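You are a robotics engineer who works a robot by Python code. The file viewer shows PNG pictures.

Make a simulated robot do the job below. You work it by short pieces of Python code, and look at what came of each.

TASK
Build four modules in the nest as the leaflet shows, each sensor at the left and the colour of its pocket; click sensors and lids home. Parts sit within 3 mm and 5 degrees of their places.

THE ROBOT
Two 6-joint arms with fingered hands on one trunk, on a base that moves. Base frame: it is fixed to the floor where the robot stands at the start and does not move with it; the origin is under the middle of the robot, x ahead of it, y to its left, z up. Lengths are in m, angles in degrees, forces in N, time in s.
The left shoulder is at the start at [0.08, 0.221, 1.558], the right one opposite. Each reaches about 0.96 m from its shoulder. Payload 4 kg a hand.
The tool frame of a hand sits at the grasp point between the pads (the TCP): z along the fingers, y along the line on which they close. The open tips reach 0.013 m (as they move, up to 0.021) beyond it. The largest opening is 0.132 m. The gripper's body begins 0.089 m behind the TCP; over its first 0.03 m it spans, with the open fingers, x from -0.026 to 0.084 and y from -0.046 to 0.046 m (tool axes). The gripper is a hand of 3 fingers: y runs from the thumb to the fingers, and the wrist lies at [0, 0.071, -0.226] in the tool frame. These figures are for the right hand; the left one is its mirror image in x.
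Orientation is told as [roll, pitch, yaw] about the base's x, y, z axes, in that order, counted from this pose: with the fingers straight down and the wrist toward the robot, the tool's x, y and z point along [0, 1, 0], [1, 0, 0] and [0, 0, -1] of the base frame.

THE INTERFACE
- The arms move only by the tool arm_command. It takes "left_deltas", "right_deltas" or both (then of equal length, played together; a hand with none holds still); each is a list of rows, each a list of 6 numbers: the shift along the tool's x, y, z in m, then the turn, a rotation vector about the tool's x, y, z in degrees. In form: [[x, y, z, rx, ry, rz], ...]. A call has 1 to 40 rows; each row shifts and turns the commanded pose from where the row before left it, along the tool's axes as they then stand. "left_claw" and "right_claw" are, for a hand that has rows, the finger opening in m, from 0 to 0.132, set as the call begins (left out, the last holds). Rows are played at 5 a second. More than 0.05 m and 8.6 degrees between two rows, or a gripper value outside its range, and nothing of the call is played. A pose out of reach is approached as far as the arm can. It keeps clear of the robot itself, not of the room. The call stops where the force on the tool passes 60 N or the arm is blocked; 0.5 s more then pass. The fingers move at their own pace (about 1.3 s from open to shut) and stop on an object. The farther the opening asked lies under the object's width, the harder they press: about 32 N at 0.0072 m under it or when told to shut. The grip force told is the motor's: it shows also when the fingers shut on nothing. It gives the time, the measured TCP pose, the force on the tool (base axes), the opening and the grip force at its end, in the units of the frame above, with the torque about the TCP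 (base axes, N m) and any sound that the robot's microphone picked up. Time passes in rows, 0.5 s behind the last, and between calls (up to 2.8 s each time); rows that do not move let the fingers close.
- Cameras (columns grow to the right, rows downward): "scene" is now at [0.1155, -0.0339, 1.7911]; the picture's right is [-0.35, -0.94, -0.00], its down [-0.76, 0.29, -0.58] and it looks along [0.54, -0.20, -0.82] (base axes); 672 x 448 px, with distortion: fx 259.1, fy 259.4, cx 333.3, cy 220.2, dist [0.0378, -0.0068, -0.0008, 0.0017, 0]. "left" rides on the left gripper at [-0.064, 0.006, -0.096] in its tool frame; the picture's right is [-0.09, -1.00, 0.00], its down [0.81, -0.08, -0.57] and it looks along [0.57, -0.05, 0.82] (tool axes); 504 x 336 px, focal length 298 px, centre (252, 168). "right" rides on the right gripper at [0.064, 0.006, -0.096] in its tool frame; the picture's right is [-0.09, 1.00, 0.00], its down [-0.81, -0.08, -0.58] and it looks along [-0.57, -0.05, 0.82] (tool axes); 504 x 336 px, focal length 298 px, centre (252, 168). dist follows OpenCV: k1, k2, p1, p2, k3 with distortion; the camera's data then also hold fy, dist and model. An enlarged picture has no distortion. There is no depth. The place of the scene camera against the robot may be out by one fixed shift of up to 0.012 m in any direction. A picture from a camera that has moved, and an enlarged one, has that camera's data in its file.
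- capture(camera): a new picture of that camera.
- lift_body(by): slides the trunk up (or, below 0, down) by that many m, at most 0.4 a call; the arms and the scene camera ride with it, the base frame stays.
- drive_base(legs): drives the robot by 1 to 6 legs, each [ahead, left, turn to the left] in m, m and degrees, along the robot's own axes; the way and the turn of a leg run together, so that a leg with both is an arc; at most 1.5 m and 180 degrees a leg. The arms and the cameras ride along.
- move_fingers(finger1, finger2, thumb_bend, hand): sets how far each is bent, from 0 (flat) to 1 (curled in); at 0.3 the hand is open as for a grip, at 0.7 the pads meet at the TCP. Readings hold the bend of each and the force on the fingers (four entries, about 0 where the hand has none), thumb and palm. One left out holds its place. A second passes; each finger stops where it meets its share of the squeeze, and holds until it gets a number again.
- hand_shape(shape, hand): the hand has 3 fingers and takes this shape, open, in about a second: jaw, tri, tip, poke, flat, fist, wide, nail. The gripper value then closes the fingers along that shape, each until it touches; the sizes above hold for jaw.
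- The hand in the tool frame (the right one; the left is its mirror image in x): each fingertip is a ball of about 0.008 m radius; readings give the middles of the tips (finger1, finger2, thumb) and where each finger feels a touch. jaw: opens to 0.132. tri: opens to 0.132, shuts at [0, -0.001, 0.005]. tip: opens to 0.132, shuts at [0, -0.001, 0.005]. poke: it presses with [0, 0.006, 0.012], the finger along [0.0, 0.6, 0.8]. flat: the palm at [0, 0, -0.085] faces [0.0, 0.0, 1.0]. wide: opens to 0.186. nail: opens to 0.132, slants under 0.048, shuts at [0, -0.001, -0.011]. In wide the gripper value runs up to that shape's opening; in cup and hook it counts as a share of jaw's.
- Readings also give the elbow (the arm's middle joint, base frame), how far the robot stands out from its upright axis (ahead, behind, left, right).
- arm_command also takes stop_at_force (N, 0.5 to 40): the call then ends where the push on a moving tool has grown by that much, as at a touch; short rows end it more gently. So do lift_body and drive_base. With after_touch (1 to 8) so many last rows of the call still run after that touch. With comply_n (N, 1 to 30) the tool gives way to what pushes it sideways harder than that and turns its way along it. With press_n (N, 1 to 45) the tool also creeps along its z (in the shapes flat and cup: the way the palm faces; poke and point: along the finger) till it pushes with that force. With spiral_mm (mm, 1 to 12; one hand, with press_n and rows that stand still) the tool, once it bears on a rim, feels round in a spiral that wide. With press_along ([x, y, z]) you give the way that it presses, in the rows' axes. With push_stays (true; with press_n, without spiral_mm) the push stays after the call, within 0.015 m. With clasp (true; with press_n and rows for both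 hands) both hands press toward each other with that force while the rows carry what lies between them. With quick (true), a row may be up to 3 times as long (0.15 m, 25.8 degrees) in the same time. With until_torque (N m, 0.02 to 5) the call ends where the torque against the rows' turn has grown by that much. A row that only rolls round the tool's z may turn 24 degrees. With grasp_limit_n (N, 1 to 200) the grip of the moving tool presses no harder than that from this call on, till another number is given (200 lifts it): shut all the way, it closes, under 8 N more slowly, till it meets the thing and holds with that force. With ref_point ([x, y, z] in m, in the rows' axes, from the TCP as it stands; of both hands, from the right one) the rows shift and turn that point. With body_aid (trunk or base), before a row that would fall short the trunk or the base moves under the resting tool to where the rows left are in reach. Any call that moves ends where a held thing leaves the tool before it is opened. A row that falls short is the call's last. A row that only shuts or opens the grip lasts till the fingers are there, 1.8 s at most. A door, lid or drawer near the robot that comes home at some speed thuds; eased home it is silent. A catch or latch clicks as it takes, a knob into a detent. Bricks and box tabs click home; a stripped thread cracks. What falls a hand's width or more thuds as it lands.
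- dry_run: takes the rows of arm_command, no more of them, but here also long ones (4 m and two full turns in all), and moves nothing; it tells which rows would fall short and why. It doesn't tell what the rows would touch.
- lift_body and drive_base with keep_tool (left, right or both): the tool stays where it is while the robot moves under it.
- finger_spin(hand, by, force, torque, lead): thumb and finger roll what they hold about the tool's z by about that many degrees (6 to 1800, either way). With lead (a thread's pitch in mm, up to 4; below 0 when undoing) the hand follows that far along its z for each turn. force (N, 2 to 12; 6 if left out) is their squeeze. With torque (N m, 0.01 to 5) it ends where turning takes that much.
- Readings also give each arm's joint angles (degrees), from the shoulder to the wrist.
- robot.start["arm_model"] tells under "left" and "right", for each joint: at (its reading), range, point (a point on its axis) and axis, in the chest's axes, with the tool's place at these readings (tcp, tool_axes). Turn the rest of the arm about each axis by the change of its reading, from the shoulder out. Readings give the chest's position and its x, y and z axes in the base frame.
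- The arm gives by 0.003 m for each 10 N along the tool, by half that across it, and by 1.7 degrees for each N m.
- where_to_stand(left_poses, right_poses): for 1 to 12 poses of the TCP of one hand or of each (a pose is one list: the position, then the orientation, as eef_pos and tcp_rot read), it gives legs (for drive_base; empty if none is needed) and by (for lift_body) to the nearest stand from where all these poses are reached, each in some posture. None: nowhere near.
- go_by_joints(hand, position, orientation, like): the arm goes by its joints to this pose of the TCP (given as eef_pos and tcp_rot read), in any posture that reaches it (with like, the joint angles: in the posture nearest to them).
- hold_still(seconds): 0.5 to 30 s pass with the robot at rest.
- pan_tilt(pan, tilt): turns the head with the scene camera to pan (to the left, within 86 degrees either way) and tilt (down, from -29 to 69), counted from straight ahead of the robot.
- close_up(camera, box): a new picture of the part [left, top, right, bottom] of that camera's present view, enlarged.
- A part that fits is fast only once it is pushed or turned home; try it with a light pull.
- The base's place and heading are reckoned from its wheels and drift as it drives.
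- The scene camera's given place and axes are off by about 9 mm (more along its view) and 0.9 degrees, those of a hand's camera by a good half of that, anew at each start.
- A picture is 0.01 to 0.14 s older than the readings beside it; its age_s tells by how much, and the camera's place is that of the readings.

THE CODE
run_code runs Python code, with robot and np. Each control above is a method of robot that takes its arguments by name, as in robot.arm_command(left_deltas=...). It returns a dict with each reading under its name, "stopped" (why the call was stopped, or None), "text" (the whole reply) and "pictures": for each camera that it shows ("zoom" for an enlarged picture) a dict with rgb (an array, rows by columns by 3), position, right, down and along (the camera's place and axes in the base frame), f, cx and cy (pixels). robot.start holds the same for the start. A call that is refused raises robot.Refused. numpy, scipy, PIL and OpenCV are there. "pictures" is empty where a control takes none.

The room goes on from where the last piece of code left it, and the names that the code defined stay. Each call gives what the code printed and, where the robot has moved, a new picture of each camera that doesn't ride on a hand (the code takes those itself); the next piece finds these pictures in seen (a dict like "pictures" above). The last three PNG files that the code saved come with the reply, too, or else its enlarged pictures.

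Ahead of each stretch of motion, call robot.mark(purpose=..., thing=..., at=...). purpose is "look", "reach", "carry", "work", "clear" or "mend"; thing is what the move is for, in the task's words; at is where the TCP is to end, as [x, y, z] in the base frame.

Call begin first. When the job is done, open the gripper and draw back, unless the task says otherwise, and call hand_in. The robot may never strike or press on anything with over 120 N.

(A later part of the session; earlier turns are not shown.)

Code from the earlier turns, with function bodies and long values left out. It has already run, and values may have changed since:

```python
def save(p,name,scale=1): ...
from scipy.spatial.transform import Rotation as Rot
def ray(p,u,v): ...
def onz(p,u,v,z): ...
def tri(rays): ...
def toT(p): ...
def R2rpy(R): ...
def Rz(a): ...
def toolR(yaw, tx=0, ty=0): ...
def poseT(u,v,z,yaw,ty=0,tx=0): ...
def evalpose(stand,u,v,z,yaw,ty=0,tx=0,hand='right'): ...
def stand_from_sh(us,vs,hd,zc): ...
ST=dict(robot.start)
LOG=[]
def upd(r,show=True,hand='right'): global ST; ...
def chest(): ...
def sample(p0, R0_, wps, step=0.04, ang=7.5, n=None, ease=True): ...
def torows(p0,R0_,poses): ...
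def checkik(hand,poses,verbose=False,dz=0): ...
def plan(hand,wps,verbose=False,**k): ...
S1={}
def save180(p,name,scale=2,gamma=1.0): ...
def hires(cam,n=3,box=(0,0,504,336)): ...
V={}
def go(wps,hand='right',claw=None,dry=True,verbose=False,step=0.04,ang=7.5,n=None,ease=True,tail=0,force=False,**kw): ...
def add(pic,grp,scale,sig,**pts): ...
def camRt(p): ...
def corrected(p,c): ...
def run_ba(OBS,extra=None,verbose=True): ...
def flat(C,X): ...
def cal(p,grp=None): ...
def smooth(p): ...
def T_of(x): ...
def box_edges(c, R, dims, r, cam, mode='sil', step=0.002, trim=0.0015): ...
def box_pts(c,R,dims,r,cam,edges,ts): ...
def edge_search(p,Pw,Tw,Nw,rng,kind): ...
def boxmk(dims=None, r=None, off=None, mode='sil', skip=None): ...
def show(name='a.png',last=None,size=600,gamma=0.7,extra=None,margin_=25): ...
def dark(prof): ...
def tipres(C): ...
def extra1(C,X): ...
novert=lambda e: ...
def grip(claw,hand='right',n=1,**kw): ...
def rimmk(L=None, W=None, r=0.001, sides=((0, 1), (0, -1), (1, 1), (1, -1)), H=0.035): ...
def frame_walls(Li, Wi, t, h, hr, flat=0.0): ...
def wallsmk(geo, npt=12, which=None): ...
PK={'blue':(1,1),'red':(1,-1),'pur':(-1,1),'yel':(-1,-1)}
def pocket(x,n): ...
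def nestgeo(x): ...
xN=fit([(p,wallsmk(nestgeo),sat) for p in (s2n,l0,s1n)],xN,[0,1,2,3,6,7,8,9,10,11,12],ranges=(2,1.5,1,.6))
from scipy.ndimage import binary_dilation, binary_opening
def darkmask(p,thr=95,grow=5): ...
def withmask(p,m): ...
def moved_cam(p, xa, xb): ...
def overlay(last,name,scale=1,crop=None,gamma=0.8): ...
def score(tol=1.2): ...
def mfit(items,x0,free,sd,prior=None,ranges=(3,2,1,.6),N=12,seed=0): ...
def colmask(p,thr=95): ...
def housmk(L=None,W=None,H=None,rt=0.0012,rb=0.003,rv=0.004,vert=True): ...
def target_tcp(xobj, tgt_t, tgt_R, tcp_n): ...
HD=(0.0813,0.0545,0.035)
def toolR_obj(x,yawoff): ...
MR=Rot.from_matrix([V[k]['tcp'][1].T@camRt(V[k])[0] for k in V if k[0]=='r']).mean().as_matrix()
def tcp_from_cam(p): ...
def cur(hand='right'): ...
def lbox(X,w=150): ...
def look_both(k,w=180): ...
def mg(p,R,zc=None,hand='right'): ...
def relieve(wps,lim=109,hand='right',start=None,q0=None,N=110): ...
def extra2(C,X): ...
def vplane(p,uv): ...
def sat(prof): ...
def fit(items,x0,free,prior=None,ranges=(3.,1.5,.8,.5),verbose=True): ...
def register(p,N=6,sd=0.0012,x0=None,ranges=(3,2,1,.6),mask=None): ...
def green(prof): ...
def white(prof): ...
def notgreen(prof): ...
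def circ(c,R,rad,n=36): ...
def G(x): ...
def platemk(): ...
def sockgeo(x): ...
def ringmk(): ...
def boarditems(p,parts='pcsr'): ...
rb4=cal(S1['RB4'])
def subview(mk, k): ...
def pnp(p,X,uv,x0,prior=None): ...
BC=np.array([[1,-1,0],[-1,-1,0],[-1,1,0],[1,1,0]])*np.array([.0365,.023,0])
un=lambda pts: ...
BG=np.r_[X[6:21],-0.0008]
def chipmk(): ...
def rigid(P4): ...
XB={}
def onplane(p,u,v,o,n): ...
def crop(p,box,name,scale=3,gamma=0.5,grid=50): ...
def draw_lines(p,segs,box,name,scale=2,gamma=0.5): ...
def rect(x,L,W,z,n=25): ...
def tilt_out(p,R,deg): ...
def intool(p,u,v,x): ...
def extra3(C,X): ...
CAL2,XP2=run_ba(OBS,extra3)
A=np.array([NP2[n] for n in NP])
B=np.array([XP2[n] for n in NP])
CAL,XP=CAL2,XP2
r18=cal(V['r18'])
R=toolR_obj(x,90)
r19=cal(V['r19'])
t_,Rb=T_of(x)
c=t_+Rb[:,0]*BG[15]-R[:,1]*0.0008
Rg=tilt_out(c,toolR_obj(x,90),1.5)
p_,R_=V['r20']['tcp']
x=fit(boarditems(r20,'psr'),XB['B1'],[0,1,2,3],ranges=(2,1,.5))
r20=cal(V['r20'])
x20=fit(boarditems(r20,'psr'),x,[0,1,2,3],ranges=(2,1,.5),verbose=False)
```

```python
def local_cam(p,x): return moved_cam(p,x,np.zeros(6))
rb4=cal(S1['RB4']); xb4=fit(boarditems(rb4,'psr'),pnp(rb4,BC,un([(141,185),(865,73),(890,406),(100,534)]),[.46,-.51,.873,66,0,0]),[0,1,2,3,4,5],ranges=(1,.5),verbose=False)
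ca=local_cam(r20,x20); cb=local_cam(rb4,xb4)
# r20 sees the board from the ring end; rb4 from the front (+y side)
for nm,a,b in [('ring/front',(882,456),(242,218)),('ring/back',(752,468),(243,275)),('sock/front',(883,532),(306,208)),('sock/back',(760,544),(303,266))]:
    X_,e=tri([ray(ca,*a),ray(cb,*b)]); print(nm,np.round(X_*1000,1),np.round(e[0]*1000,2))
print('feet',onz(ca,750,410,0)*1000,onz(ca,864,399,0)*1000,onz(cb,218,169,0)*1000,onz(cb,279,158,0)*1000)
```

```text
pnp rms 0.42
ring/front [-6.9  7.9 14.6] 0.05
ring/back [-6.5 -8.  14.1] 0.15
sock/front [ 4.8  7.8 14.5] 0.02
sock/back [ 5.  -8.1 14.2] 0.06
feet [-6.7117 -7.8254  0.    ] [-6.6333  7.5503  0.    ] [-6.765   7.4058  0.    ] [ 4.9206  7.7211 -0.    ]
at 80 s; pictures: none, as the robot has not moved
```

```python
BG[5]=0.015; BG[15]=-0.0009
def chip_grip(x,yo,h=0.0123,tilt=1.5):
    t_,Rb=T_of(x); R=toolR_obj(x,yo); c=t_+Rb[:,0]*BG[15]-R[:,1]*0.0008+Rb[:,2]*(h+0.0043)
    return c,R@Rot.from_euler('x',-tilt,degrees=True).as_matrix()
c,Rg=chip_grip(x20,90); print(c-cur()[0],R2rpy(Rg))
go([(c,Rg)],step=0.004)
grip(0.0,grasp_limit_n=8)
V['r21']=hires('right',3); r21=cal(V['r21']); p_,R_=V['r21']['tcp']
x=fit(boarditems(r21,'psr'),x20,[0,1,2,3,4,5],ranges=(2,1,.5)); print(x); show('a.png',size=600)
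t_,Rb=T_of(x); print('board in tool',R_.T@(t_-p_)*1000)
```

```text
[-0.0001  0.0007  0.0025] [ 0.     -1.5    79.7909]
right rows 3 ik (np.float64(5.0), 5, 2) [ -43.  -19.    0.   96.  -21. -110.  -34.]
t 80.5 stopped None | pos [0.5925, -0.1557, 0.8784] rot [0.2, -1.4, 80.1] F [-0.5, 0.1, 0.2] open 0.0262 grip 0.2 q [-44.4, -18.9, 0.0, 96.2, -20.1, -110.4, -32.9]
  extra {"right joints allow a turn about the tool's z of": [20.0, -120.0]}
  err mm [-0.6  1.2  0.9] deg [0.08 0.24 0.37]
t 82.0 stopped None | pos [0.5924, -0.1558, 0.8784] rot [0.2, -1.4, 80.0] F [0.4, 0.0, -0.2] open 0.0115 grip 5.8 q [-44.4, -18.9, 0.0, 96.2, -20.1, -110.4, -32.9]
  extra {'left_mean force': [-0.21, 0.0, 0.01], 'right_mean force': [0.22, -0.11, 0.08], 'right_touch': [[0.0048, 0.0118, 0.0046], [-0.0073, 0.0113, 0.0054], [0.0006, -0.004, 0.0035]], "right joints allow a turn about the tool's z of": [20.0, -120.0]}
  tips [[0.0122, 0.0143, 0.0047], [-0.0121, 0.0151, 0.0045], [0.0001, -0.0124, 0.0041]] ff [1.3, 2.7, 0.1, 0.0, 3.5, 0.1]
   n 44/104 med|e| 0.23px in1px 0.75 px/mm 7.0
   n 37/56 med|e| 0.19px in1px 0.86 px/mm 6.5
   n 15/48 med|e| 0.88px in1px 0.60 px/mm 8.1
   sd [0.31 0.12 0.62 0.28 0.67 0.56]
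[ 0.5942 -0.1553  0.8643 -8.301   3.1571  0.0326]
board in tool [-1.3426  0.6593 16.1286]
at 82 s; pictures: scene, a.png
```

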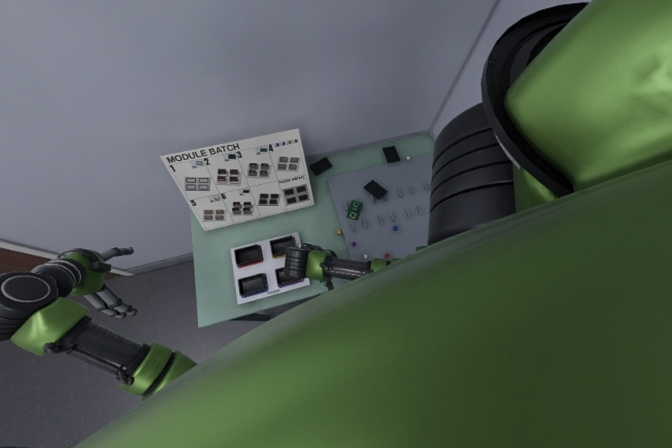

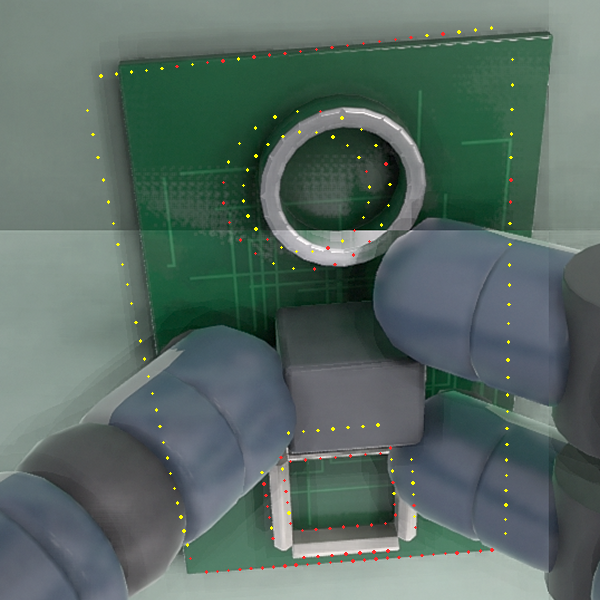

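```python
def fit_board(p,x0,N=10,parts='psr',free=(0,1,2,3,4,5),sd=.002,prior=None,extra=()):
    items=boarditems(p,parts)
    for q in extra: items+=boarditems(q,'psr')
    return mfit(items,x0,list(free),{0:sd,1:sd,2:sd/2,3:2.5},N=N,ranges=(3,2,1,.5),prior=prior or {4:(x0[4],2),5:(x0[5],2)})
x0=x20.copy(); x0[:3]+=R_[:,1]*0.003
x=fit_board(r21,x0); t_,Rb=T_of(x); print(x,'board in tool',R_.T@(t_-p_)*1000); show('a.png',size=450)
INH=(R_.T@(t_-p_),R_.T@Rb)
RIM=0.035; BTOP=0.015
pk=pocket(xN,'yel'); Rt=Rz(xN[3])@INH[1].T; pt=pk+[0,0,RIM+0.002+0.012]-Rt@INH[0]; print(pt,R2rpy(Rt))
p0,R_=cur()
robot.mark(purpose='carry',thing='board 1 into the yellow housing',at=[float(pt[0]),float(pt[1]),0.917])
wps=[(p0+[0.005,-0.005,0.035],toolR(88)),(np.array([0.66,-0.145,0.948]),toolR(122)),(pt+[-0.008,-0.008,0.006],toolR(160)),(pt,Rt)]
w2=relieve(wps,lim=111); r=go(w2,step=0.035)
if r:
    rr_,ll_=look_both('22',150); save(V['r22'],'b.png',0.8); save(V['l22'],'c.png',0.8)
```

```text
best 153
   n 75/104 med|e| 0.24px in1px 0.91 px/mm 7.1
   n 40/56 med|e| 0.19px in1px 0.97 px/mm 6.5
   n 47/48 med|e| 0.61px in1px 0.89 px/mm 8.2
   sd [0.15 0.06 0.28 0.15 0.49 0.26]
[  0.5945  -0.1533   0.8644 -12.3214  -1.3797   0.1467] board in tool [-1.2887  2.6647 16.0539]
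[ 0.7401 -0.0743  0.9411] [  0.0523  -2.8966 167.0381]
  relief max 3.0 end 0.0
right rows 14 ik (np.float64(4.7), 5, 1) [ -37.   -9.    0.   99.  -31.  -69. -120.]
t 85.6 stopped None | pos [0.7404, -0.0747, 0.9399] rot [-0.1, -2.4, 166.8] F [-0.6, 0.4, 0.1] open 0.0099 grip 8.0 q [-37.8, -9.8, 0.0, 99.3, -32.4, -69.1, -118.5]
  extra {'right_touch': [[0.0075, 0.0124, 0.006], [-0.0074, 0.011, 0.0052], [0.0002, -0.0038, 0.0043]], "right joints allow a turn about the tool's z of": [70.0, -40.0]}
  err mm [ 0.3 -0.1  0.3] deg [-0.01 -0.6   0.02]
at 86 s; pictures: scene, a.png, b.png, c.png
```

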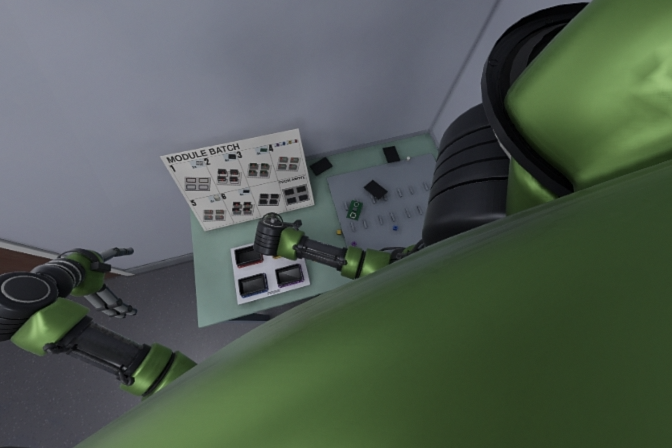

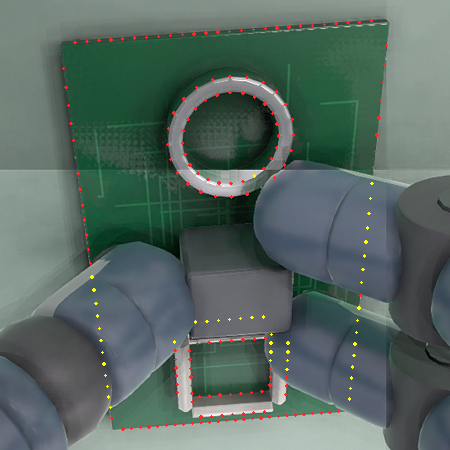

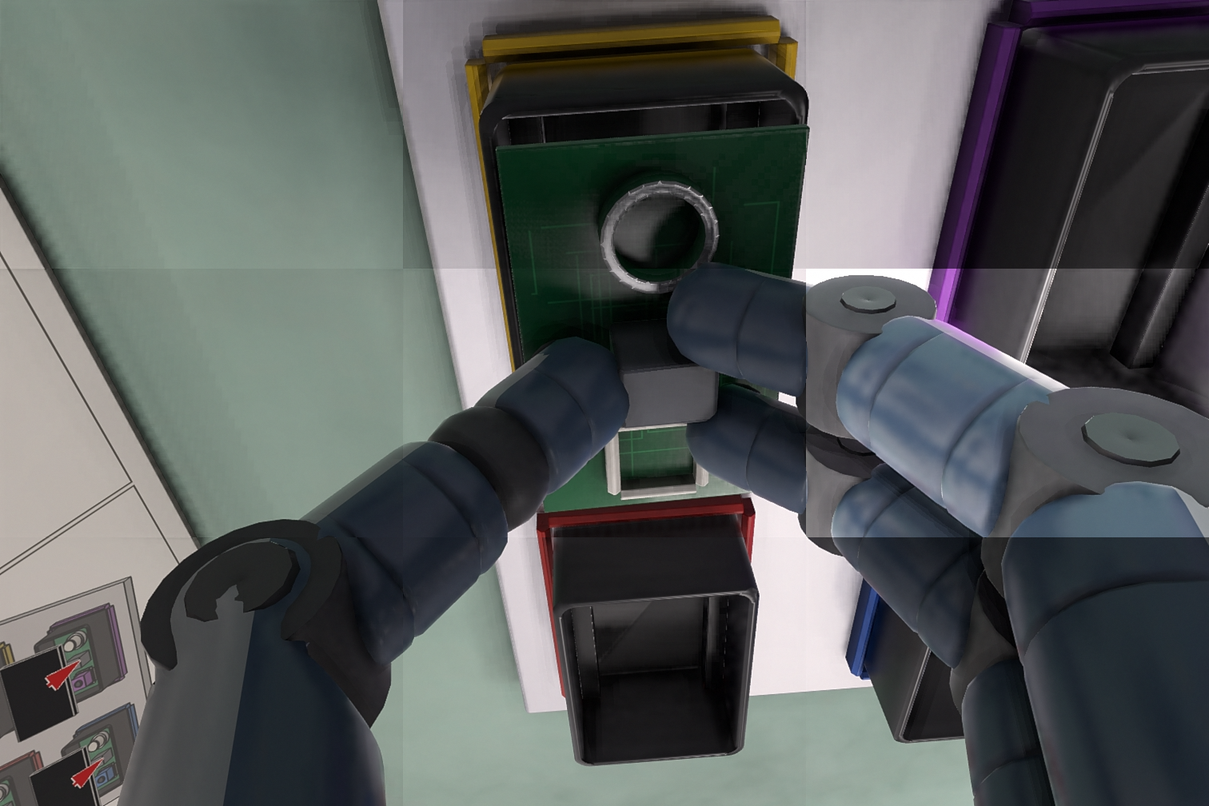

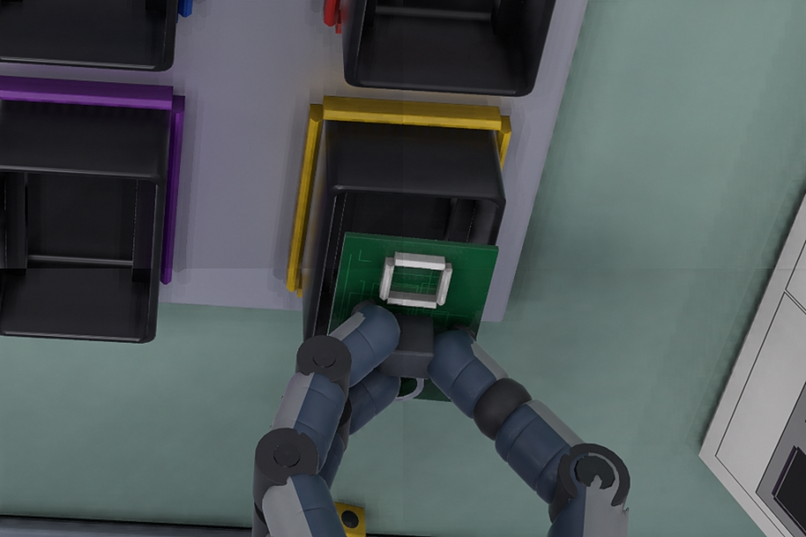

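```python
XHN={n:np.r_[pocket(xN,n),xN[3],0,0] for n in PK}
def hidden(Pw,cam,boxes):
    h=np.zeros(len(Pw),bool)
    for c,R,D in boxes:
        o=R.T@(cam-c); d=(Pw-cam)@R; d=np.where(np.abs(d)<1e-9,1e-9,d)
        t1=(-D/2-o)/d; t2=(D/2-o)/d; tn=np.minimum(t1,t2).max(1); tf=np.maximum(t1,t2).min(1); h|=(tn<tf)&(tn<0.999)
    return h
def hboxes(skip=None,grow=0.001): return [(XHN[n][:3]+[0,0,.0175],Rz(XHN[n][3]),np.array(HD)+2*grow) for n in XHN if n!=skip]
def culled(mk,boxes,nestrel=False):
    def mk2(x,cam):
        f=mk(x,cam); Pw=f(x)[0]; cc=cam
        if nestrel:
            ta,Ra=T_of(x); tb,Rb=T_of(xN); M=Rb@Ra.T; Pw=(Pw-ta)@M.T+tb; cc=M@(cam-ta)+tb
        keep=~hidden(Pw,cc,boxes)
        if keep.sum()<3: keep[:3]=True
        return lambda x:tuple(a[keep] for a in f(x))
    return mk2
def fingermask(p,grow=6):
    a=smooth(p); r,g,b=a[...,0],a[...,1],a[...,2]
    m=(b>1.12*r+2)&(b>=g)&(g>r)&(r>0.42*b)
    return binary_dilation(binary_opening(m,iterations=4),iterations=grow)
def register(p,N=6,sd=0.001,x0=None,ranges=(2.5,1.5,1,.6),mask=None):
    xx=xN.copy() if x0 is None else x0
    q=withmask(p,fingermask(p) if mask is None else mask)
    xa=mfit([(q,culled(wallsmk(nestgeo,20),hboxes(),True),sat)],xx,[0,1,2,3,4,5],{0:sd,1:sd,2:sd},prior={4:(0,.2),5:(0,.2),0:(xx[0],.002),1:(xx[1],.002),2:(xx[2],.001),3:(xx[3],.25)},ranges=ranges,N=N)
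    print('  nest seen at',np.round((xa[:3]-xN[:3])*1000,2),np.round(xa[3:6]-xN[3:6],2))
    return moved_cam(p,xa,xN),xa
rn,xa=register(rr_); Lr=fit.last; ln,xb=register(ll_); Ll=fit.last
overlay(Lr,'b.png',0.7); overlay(Ll,'c.png',0.7)
p_,R_=rn['tcp_n']; Rb=R_@INH[1]; e=Rot.from_matrix(Rb).as_euler('xyz',degrees=True); x0=np.r_[p_+R_@INH[0],e[2],e[0],e[1]]
xb1=fit_board(rn,x0,N=8,sd=.001,extra=[ln]); print(xb1); show('a.png',size=500)
t_,Rb=T_of(xb1); print('board in tool',R_.T@(t_-p_)*1000,'to pocket',(pocket(xN,'yel')-t_)*1000)
```

```text
best 68
   n 71/170 med|e| 0.19px in1px 0.96 px/mm 4.3
   sd [0.14 0.19 0.26 0.13 0.19 0.18]
  nest seen at [ 0.07  0.74 -0.06] [0.03 0.01 0.01]
  best 82
   n 102/251 med|e| 0.20px in1px 0.80 px/mm 4.0
   sd [0.22 0.74 0.73 0.14 0.15 0.2 ]
  nest seen at [-0.88 -0.25  0.32] [ 0.01  0.01 -0.  ]
  best 183
   n 74/104 med|e| 0.36px in1px 0.99 px/mm 7.1
   n 30/56 med|e| 0.72px in1px 0.63 px/mm 6.5
   n 43/48 med|e| 0.79px in1px 0.53 px/mm 8.2
   n 44/104 med|e| 0.76px in1px 0.57 px/mm 4.0
   n 47/56 med|e| 0.34px in1px 0.96 px/mm 4.2
   n 16/48 med|e| 0.27px in1px 0.94 px/mm 4.0
   sd [0.05 0.06 0.08 0.13 0.42 0.15]
[ 0.7374 -0.0731  0.9251 74.2134 -1.7681  0.7672]
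board in tool [-1.3164  2.5189 16.5142] to pocket [ -0.4387   0.8523 -48.8535]
at 86 s; pictures: b.png, c.png, a.png
```

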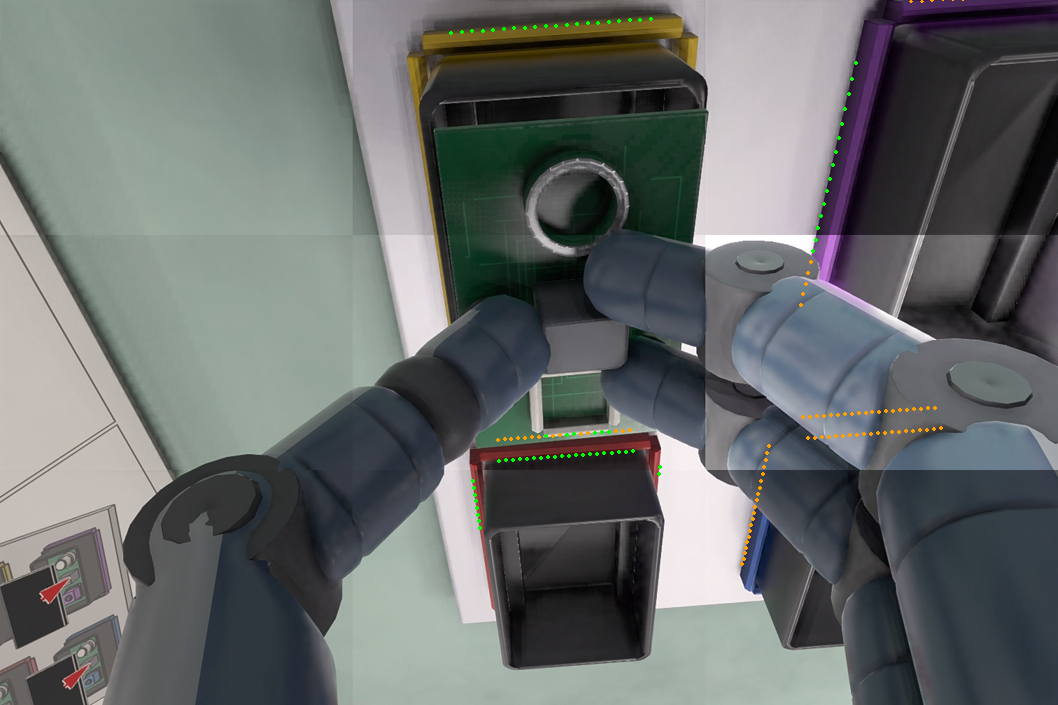

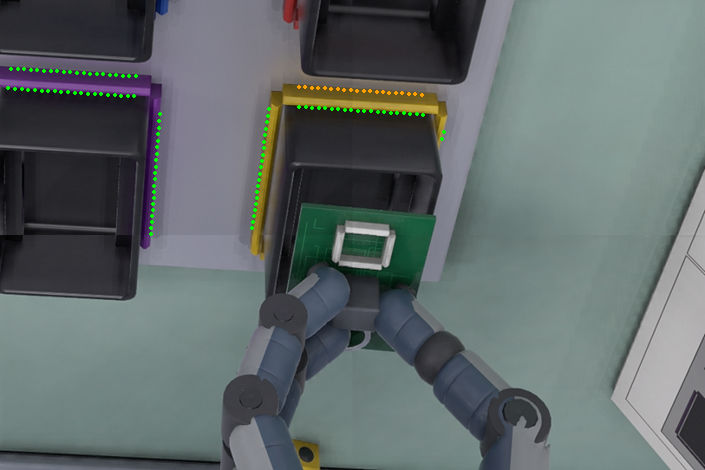

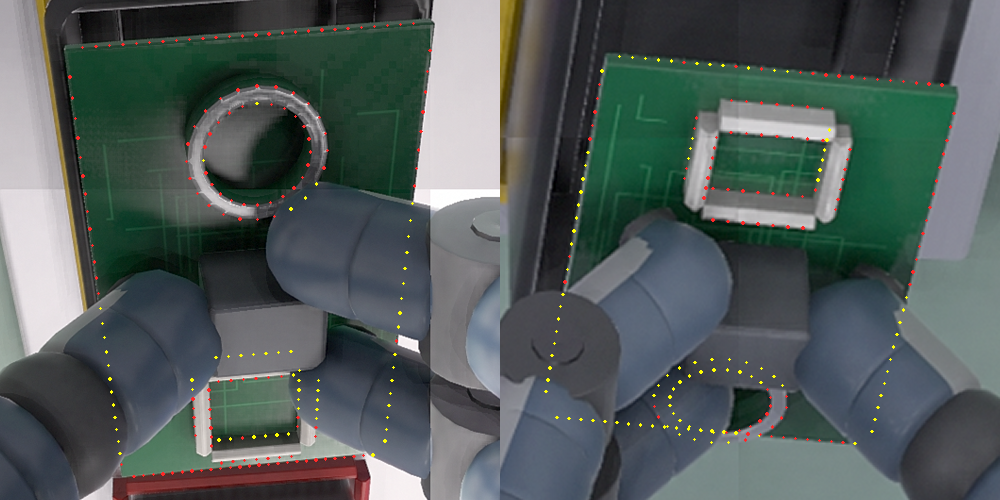

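```python
seat=pocket(xN,'yel')+[0.0003,0.0002,BTOP]
pt,Rt=target_tcp(xb1,seat,Rz(xN[3]),rn['tcp_n']); print(pt,R2rpy(Rt))
go([(pt+[0,0,0.026],Rt),(pt+[0,0,-0.002],Rt)],step=0.004,ease=False,stop_at_force=2.0)
print('above seat',(cur()[0]-pt)*1000,ST['right_fingertips'],ST['right_finger forces'])
rr_,ll_=look_both('23',120); save(V['r23'],'b.png',0.8); save(V['l23'],'c.png',0.8)
```

```text
[ 0.7406 -0.0737  0.9074] [ -0.925   -4.0409 167.4709]
right rows 10 ik (np.float64(46.9), 5, 0) [ -36.   -8.    0.   92.  -31.  -63. -118.]
t 88.0 stopped stopped in row 10 (right hand): the force on the tool changed by as much as was asked; the commanded pose now lies on the row's line, as far along as the tool got | pos [0.7387, -0.0751, 0.9111] rot [-0.6, -4.5, 167.1] F [-0.7, -0.3, 0.3] open 0.0095 grip 8.5 q [-36.5, -8.8, 0.0, 94.0, -30.7, -65.3, -118.0]
  extra {'right_touch': [[0.007, 0.0112, 0.0059], [-0.0067, 0.0119, 0.0045], [-0.0004, -0.0052, 0.004]], "right joints allow a turn about the tool's z of": [80.0, -40.0], 'stopped in row 10 (right hand)': "the force on the tool changed by as much as was asked; the commanded pose now lies on the row's line, as far along as the tool got"}
  err mm [-1.3 -1.4  7.7] deg [-0.23  0.46 -0.36]
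above seat [-1.2647 -1.357   5.6621] [[0.0114, 0.0129, 0.0052], [-0.0121, 0.0151, 0.0045], [0.0, -0.0101, 0.0031]] [4.3, 5.8, 0.1, 0.1, 7.5, 0.1]
at 88 s; pictures: scene, b.png, c.png
```

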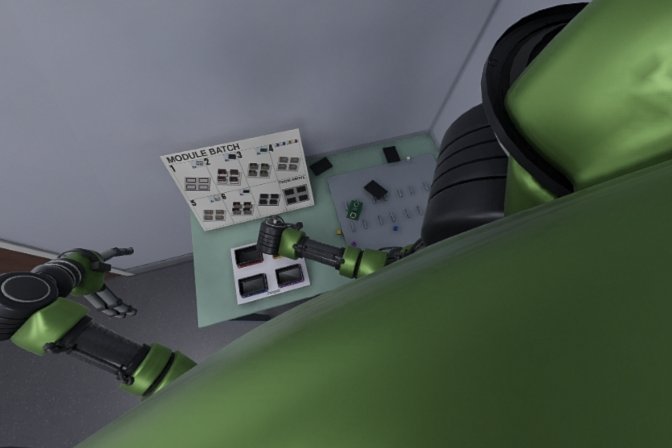

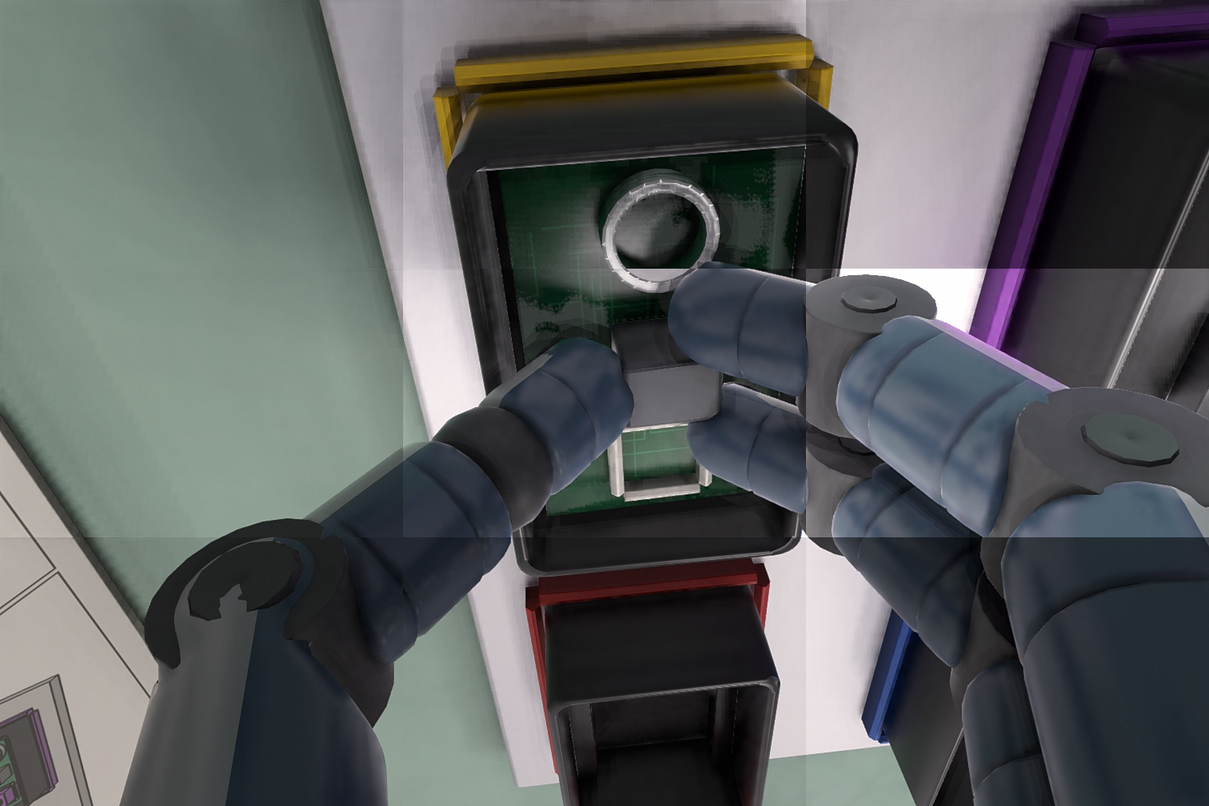

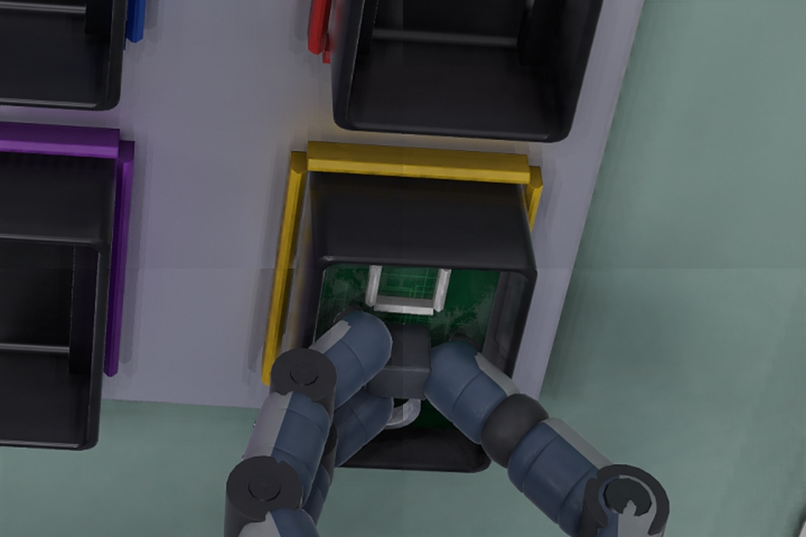

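```python
rn,xa=register(rr_); ln,xb=register(ll_)
p_,R_=rn['tcp_n']; Rb=R_@INH[1]; e=Rot.from_matrix(Rb).as_euler('xyz',degrees=True); x0=np.r_[p_+R_@INH[0],e[2],e[0],e[1]]
xb1=fit_board(rn,x0,N=6,sd=.001,parts='sr',extra=[ln]); print(xb1); show('a.png',size=500)
t_,Rb=T_of(xb1); print('tcp_n',p_,'board in tool',R_.T@(t_-p_)*1000,'from pocket',(t_-pocket(xN,'yel'))*1000)
xh=mfit([(p,housmk(*HD,vert=False),dark) for p in (rn,ln)],XHN['yel'],[0,1,2,3],{0:.0005,1:.0005},N=4,ranges=(1.2,.8,.5)); print((xh[:3]-pocket(xN,'yel'))*1000,xh[3]); show('b.png',size=500)
```

```text
best 72
   n 73/143 med|e| 0.18px in1px 0.99 px/mm 4.9
   sd [0.14 0.13 0.21 0.08 0.18 0.16]
  nest seen at [-0.15 -0.07 -0.29] [-0.09  0.05  0.06]
  best 74
   n 79/251 med|e| 0.30px in1px 0.92 px/mm 5.0
   sd [0.22 0.75 0.75 0.15 0.16 0.2 ]
  nest seen at [-1.83 -0.33  0.56] [-0.06 -0.11  0.01]
  best 116
   n 29/56 med|e| 0.56px in1px 0.66 px/mm 6.5
   n 40/48 med|e| 1.06px in1px 0.47 px/mm 8.2
   n 28/104 med|e| 0.39px in1px 0.82 px/mm 4.8
   n 37/56 med|e| 0.20px in1px 0.97 px/mm 4.9
   n 14/48 med|e| 0.95px in1px 0.50 px/mm 4.7
   sd [0.07 0.08 0.1  0.19 0.72 0.22]
[ 0.736  -0.0728  0.8973 74.4053 -0.5183  0.0459]
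tcp_n [ 0.7396 -0.0749  0.9134] board in tool [-1.0413  2.7338 16.3673] from pocket [-0.9852 -0.5638 21.0402]
  best 88
   n 76/108 med|e| 0.39px in1px 0.75 px/mm 7.4
   n 48/108 med|e| 0.55px in1px 0.58 px/mm 4.8
   sd [0.07 0.08 0.12 0.17]
[ 1.2503 -0.2021 -1.8368] 74.84060026764747
at 88 s; pictures: a.png, b.png
```

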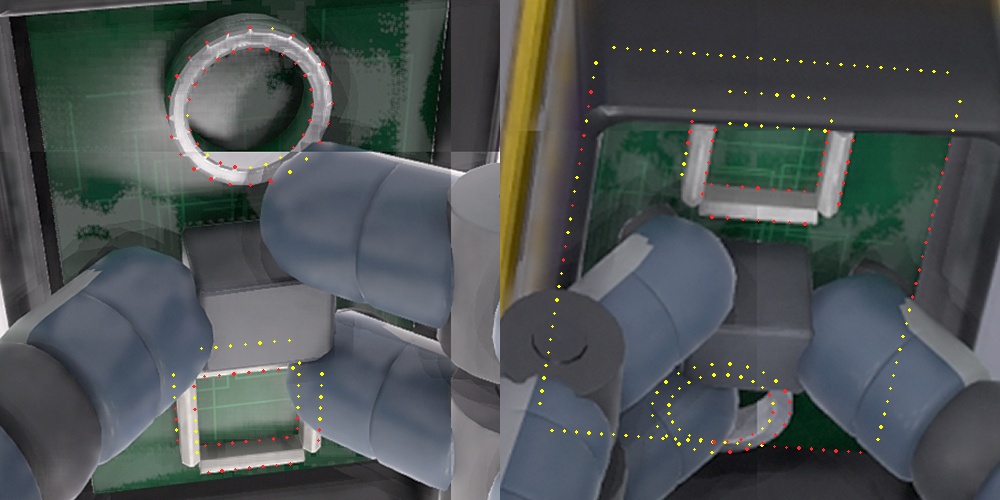

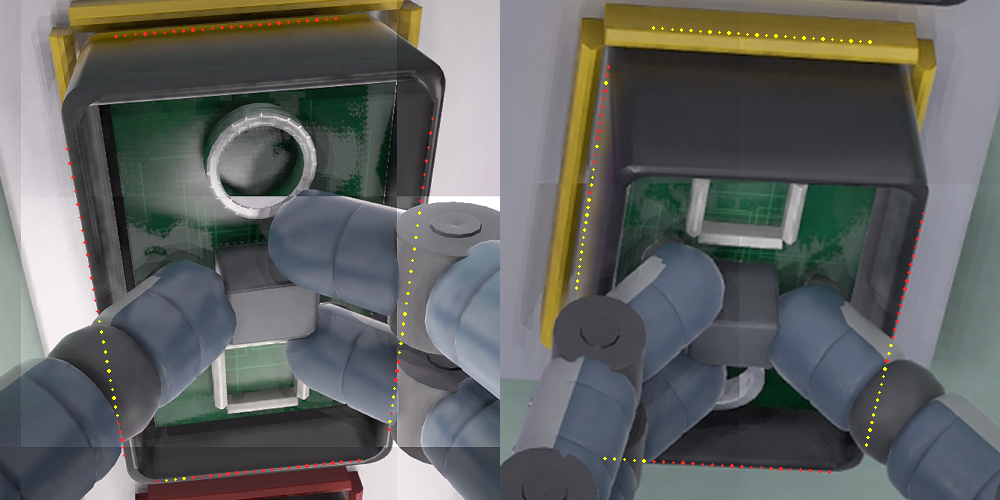

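```python
def rowsw(dw,R=None):
    R=cur()[1] if R is None else R
    return [[float(a) for a in np.r_[R.T@np.asarray(d,float),0,0,0]] for d in dw]
def cmd(rows,claw=None,**kw):
    a={'right_deltas':rows}
    if claw is not None: a['right_claw']=float(claw)
    r=upd(robot.arm_command(**a,**kw)); print('  tips',r['right_fingertips'],'ff',r['right_finger forces']); return r
p0,R_=cur()
robot.mark(purpose='clear',thing='board 1',at=[float(p0[0]),float(p0[1]),0.94])
cmd(rowsw([[0,0,0.001],[0,0,0.001]]),claw=0.015)
rr_,ll_=look_both('24',120); 
rn,xa=register(rr_,N=3); ln,xb=register(ll_,N=3)
x0=xb1.copy(); x0[2]=xN[2]+BTOP; x0[4:6]=0
xb1=fit_board(rn,x0,N=8,sd=.001,parts='sr'); print(xb1,(xb1[:3]-pocket(xN,'yel'))*1000); show('a.png',size=600); save(V['l24'],'b.png',0.6)
```

```text
t 89.0 stopped None | pos [0.7386, -0.0751, 0.9139] rot [-0.6, -4.5, 167.1] F [-0.3, 0.4, -0.1] open 0.0142 grip 0.1 q [-36.4, -8.8, 0.0, 94.4, -30.6, -65.5, -118.2]
  extra {'right_touch': [[0.0055, 0.0133, 0.0051], [-0.0077, 0.0162, 0.0061], [-0.0001, -0.0182, 0.0042]], "right joints allow a turn about the tool's z of": [80.0, -40.0]}
  tips [[0.0123, 0.0151, 0.0054], [-0.012, 0.0177, 0.0058], [-0.0001, -0.0114, 0.0023]] ff [1.0, 1.1, 0.0, 0.0, 1.4, 0.0]
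  best 73
   n 74/143 med|e| 0.33px in1px 0.97 px/mm 4.8
   sd [0.16 0.13 0.22 0.08 0.18 0.16]
  nest seen at [ 0.01  0.65 -0.47] [ 0.06 -0.02 -0.07]
  best 75
   n 94/251 med|e| 0.33px in1px 0.69 px/mm 5.0
   sd [0.22 0.73 0.73 0.14 0.16 0.2 ]
  nest seen at [ 0.75 -0.41  0.3 ] [-0.05 -0.08 -0.01]
  best 36
   n 20/56 med|e| 0.55px in1px 0.70 px/mm 5.8
   n 30/48 med|e| 0.82px in1px 0.67 px/mm 7.2
   sd [0.16 0.83 1.43 0.41 1.58 1.  ]
[ 0.7355 -0.0659  0.8836 74.2672  0.1644  0.7646] [-1.4911  6.333   7.4073]
at 89 s; pictures: scene, a.png, b.png
```

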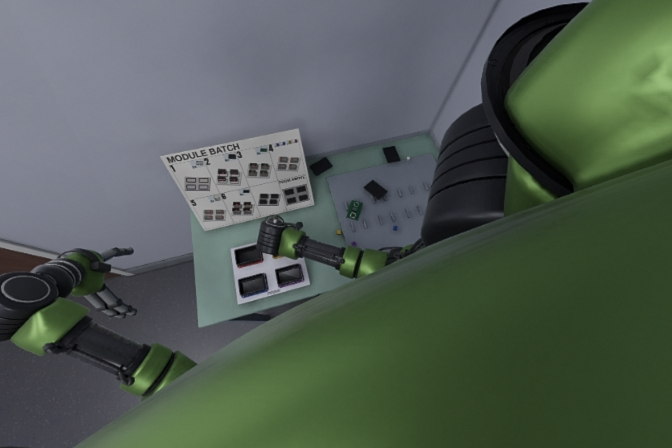

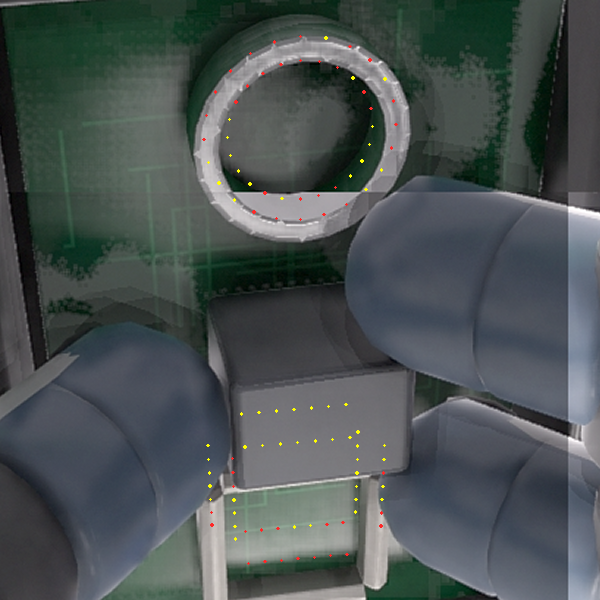

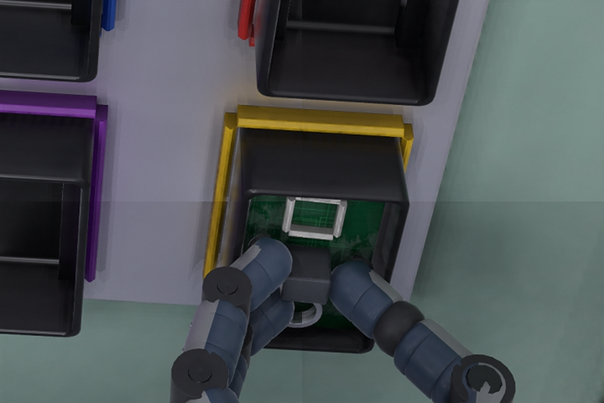

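```python
cmd(rowsw([[0,0,0.001],[0,0,0.001]]),claw=0.021)
rr_,ll_=look_both('25',120); save(V['r25'],'a.png',0.7); save(V['l25'],'b.png',0.6)
```

```text
t 90.2 stopped None | pos [0.7393, -0.0748, 0.9168] rot [-0.6, -4.6, 167.1] F [-2.8, -0.1, 2.7] open 0.0219 grip 0.0 q [-36.5, -8.8, 0.0, 94.9, -30.5, -66.0, -118.4]
  extra {'right_touch': [None, [-0.0115, 0.0242, 0.0096], [-0.0008, -0.0228, 0.0069]], "right joints allow a turn about the tool's z of": [80.0, -40.0]}
  tips [[0.012, 0.0169, 0.0056], [-0.0117, 0.0199, 0.0037], [-0.0004, -0.0158, 0.0027]] ff [0.0, 1.6, 0.0, 0.1, 4.1, 0.1]
at 90 s; pictures: scene, a.png, b.png
```

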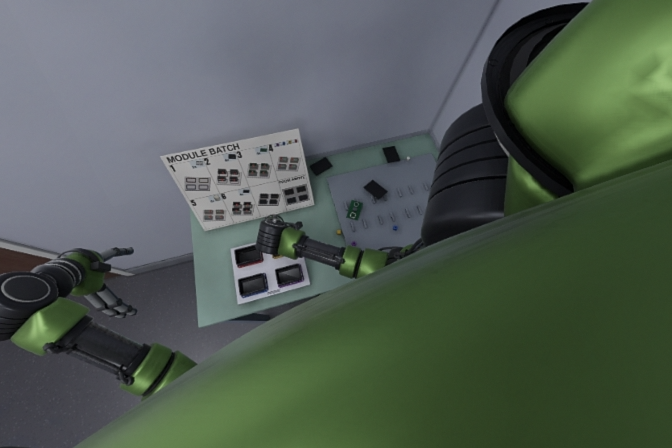

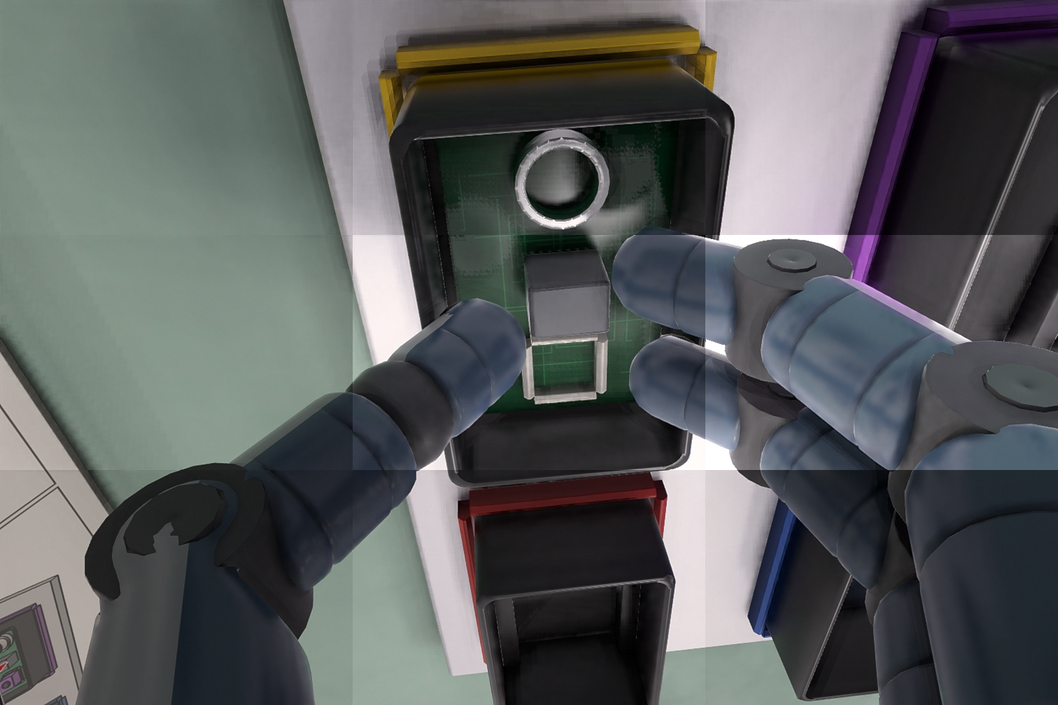

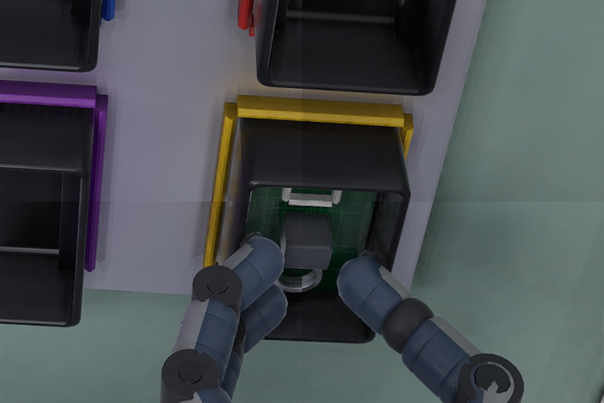

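```python
rn,xa=register(rr_,N=3); Lr=fit.last; ln,xb=register(ll_,N=3)
x0=np.r_[pocket(xN,'yel')+[0,0,BTOP],xN[3],0,0]
xb1=mfit(boarditems(rn,'sr')+boarditems(rn,'c'),x0,[0,1,2,3,4,5],{0:.001,1:.001,3:1},prior={4:(0,2),5:(0,2),2:(x0[2],.002)},N=10,ranges=(2,1.2,.8,.5)); print(xb1,(xb1[:3]-pocket(xN,'yel'))*1000); show('a.png',size=500)
XB['B2']=rigid(np.array([XP[k] for k in ('B2d','B2a','B2b','B2c')])); XB['B2'][2]-=0.001; print(XB['B2'])
def pinchR(Rw,D,fg=1):
    # Rw: tool turn for a square grip; gives the turn for the thumb and one finger
    a=np.degrees(np.arcsin(0.012/D)); return Rw@Rot.from_euler('z',a*fg,degrees=True).as_matrix()
R=pinchR(toolR_obj(XB['B2'],-90),0.030); print(R2rpy(R),R2rpy(toolR_obj(XB['B2'],-90)),mg(XB['B2'][:3]+[0,0,.017],R),mg(XB['B2'][:3]+[0,0,.06],R))
w=R@np.array([0.012,0.0275,0]); print(np.degrees(np.arctan2(w[1],w[0])))
for n in PK: print(n,[mg(np.r_[pocket(xN,n)[:2],z],toolR(-39)) for z in (.913,.945)])
```

```text
best 72
   n 72/142 med|e| 0.15px in1px 1.00 px/mm 4.8
   sd [0.14 0.12 0.21 0.08 0.19 0.16]
  nest seen at [ 0.47  1.43 -0.15] [0.01 0.03 0.05]
  best 74
   n 94/251 med|e| 0.37px in1px 0.76 px/mm 5.0
   sd [0.23 0.73 0.73 0.15 0.16 0.2 ]
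  nest seen at [ 0.72 -0.43  0.32] [-0.07 -0.09 -0.01]
  best 92
   n 44/56 med|e| 0.30px in1px 0.86 px/mm 6.1
   n 44/48 med|e| 0.90px in1px 0.59 px/mm 7.6
   n 35/42 med|e| 0.91px in1px 0.54 px/mm 6.9
   sd [0.09 0.41 0.72 0.21 0.8  0.61]
[ 0.7366 -0.073   0.8906 74.4889  0.3453  0.3482] [-0.3936 -0.7112 14.3583]
[  0.7325  -0.3725   0.8765 131.9304  -0.7633   9.7943]
[-8.6932 -4.593  18.7669] [-9.7951 -0.7522 42.0602] 6(j5,el87) -1(j5,el96)
42.056801470632394
blue ['28(j5,el77)', '23(j5,el84)']
red ['23(j5,el64)', '18(j5,el71)']
pur ['20(j5,el94)', '16(j5,el100)']
yel ['13(j5,el83)', '8(j5,el89)']
at 90 s; pictures: a.png
```

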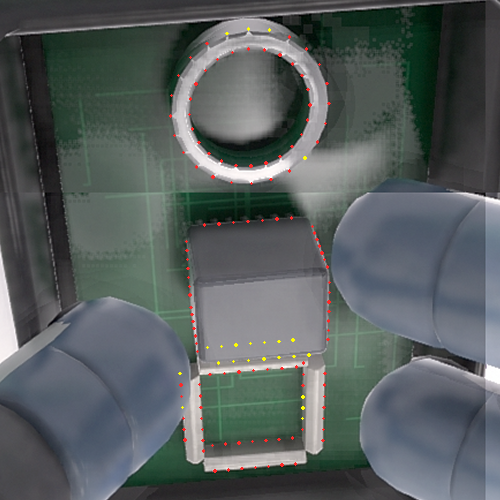

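```python
p0,R_=cur(); x=XB['B2']
PINCH=np.array([0.006,-0.0005,0.0042])  # middle between thumb and finger 1 in the tool frame
def chip_pinch(x,yo,h=0.0123):
    t_,Rb=T_of(x); R=pinchR(toolR_obj(x,yo),0.030)@Rot.from_euler('x',-2.0,degrees=True).as_matrix()
    return t_+Rb[:,0]*BG[15]+Rb[:,2]*h-R@PINCH,R
c,R=chip_pinch(x,-90); print(c,R2rpy(R),mg(c,R))
hov=c+[0,0,0.035]; Rh_=tilt_out(hov,R,2); print(mg(hov,Rh_))
wps=[(p0+[0,0,0.025],toolR(165)),(np.array([0.725,-0.20,0.95]),toolR(100)),(np.array([0.725,-0.33,0.945]),toolR(42)),(hov,Rh_)]
w2=relieve(wps,lim=111)
robot.mark(purpose='reach',thing='board 2',at=[float(a) for a in c])
r=go(w2,ang=8.2)
if r:
    r=upd(robot.move_fingers(hand='right',finger1=0.625,finger2=0.42,thumb_bend=0.615)); print(r['right_fingertips'],r['right_bend'])
    V['r26']=hires('right',3); save(V['r26'],'a.png')
```

```text
[ 0.7332 -0.3767  0.8939] [-8.7228 -6.5699 19.0711] 8(j5,el88)
4(j5,el97)
  relief max 9.0 end 1.5
right rows 21 ik (np.float64(3.9), 5, 20) [  15.   -9.    0.   97.  -23. -111.  -30.]
t 95.6 stopped None | pos [0.7335, -0.3772, 0.9259] rot [-9.7, -8.4, 19.4] F [0.0, 0.1, -0.4] open 0.0211 grip 0.1 q [14.6, -9.5, 0.0, 96.9, -23.4, -110.8, -29.4]
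  extra {"right joints allow a turn about the tool's z of": [30.0, -130.0]}
  err mm [ 0.7  0.4 -3.6] deg [ 0.08 -0.05  0.18]
t 96.9 stopped None | pos [0.7333, -0.3772, 0.9258] rot [-9.7, -8.4, 19.4] F [-0.6, 0.0, -0.5] open 0.0317 grip 0.1 q [14.6, -9.5, 0.0, 96.9, -23.4, -110.7, -29.4]
  extra {'left_mean force': [0.0, 0.08, -0.24], 'right_mean force': [-0.09, 0.09, 0.08]}
[[0.0126, 0.021, 0.0058], [-0.0126, 0.0383, 0.0091], [-0.0004, -0.0239, 0.0037]] [0.62, 0.51, 0.61]
at 97 s; pictures: scene, a.png
```

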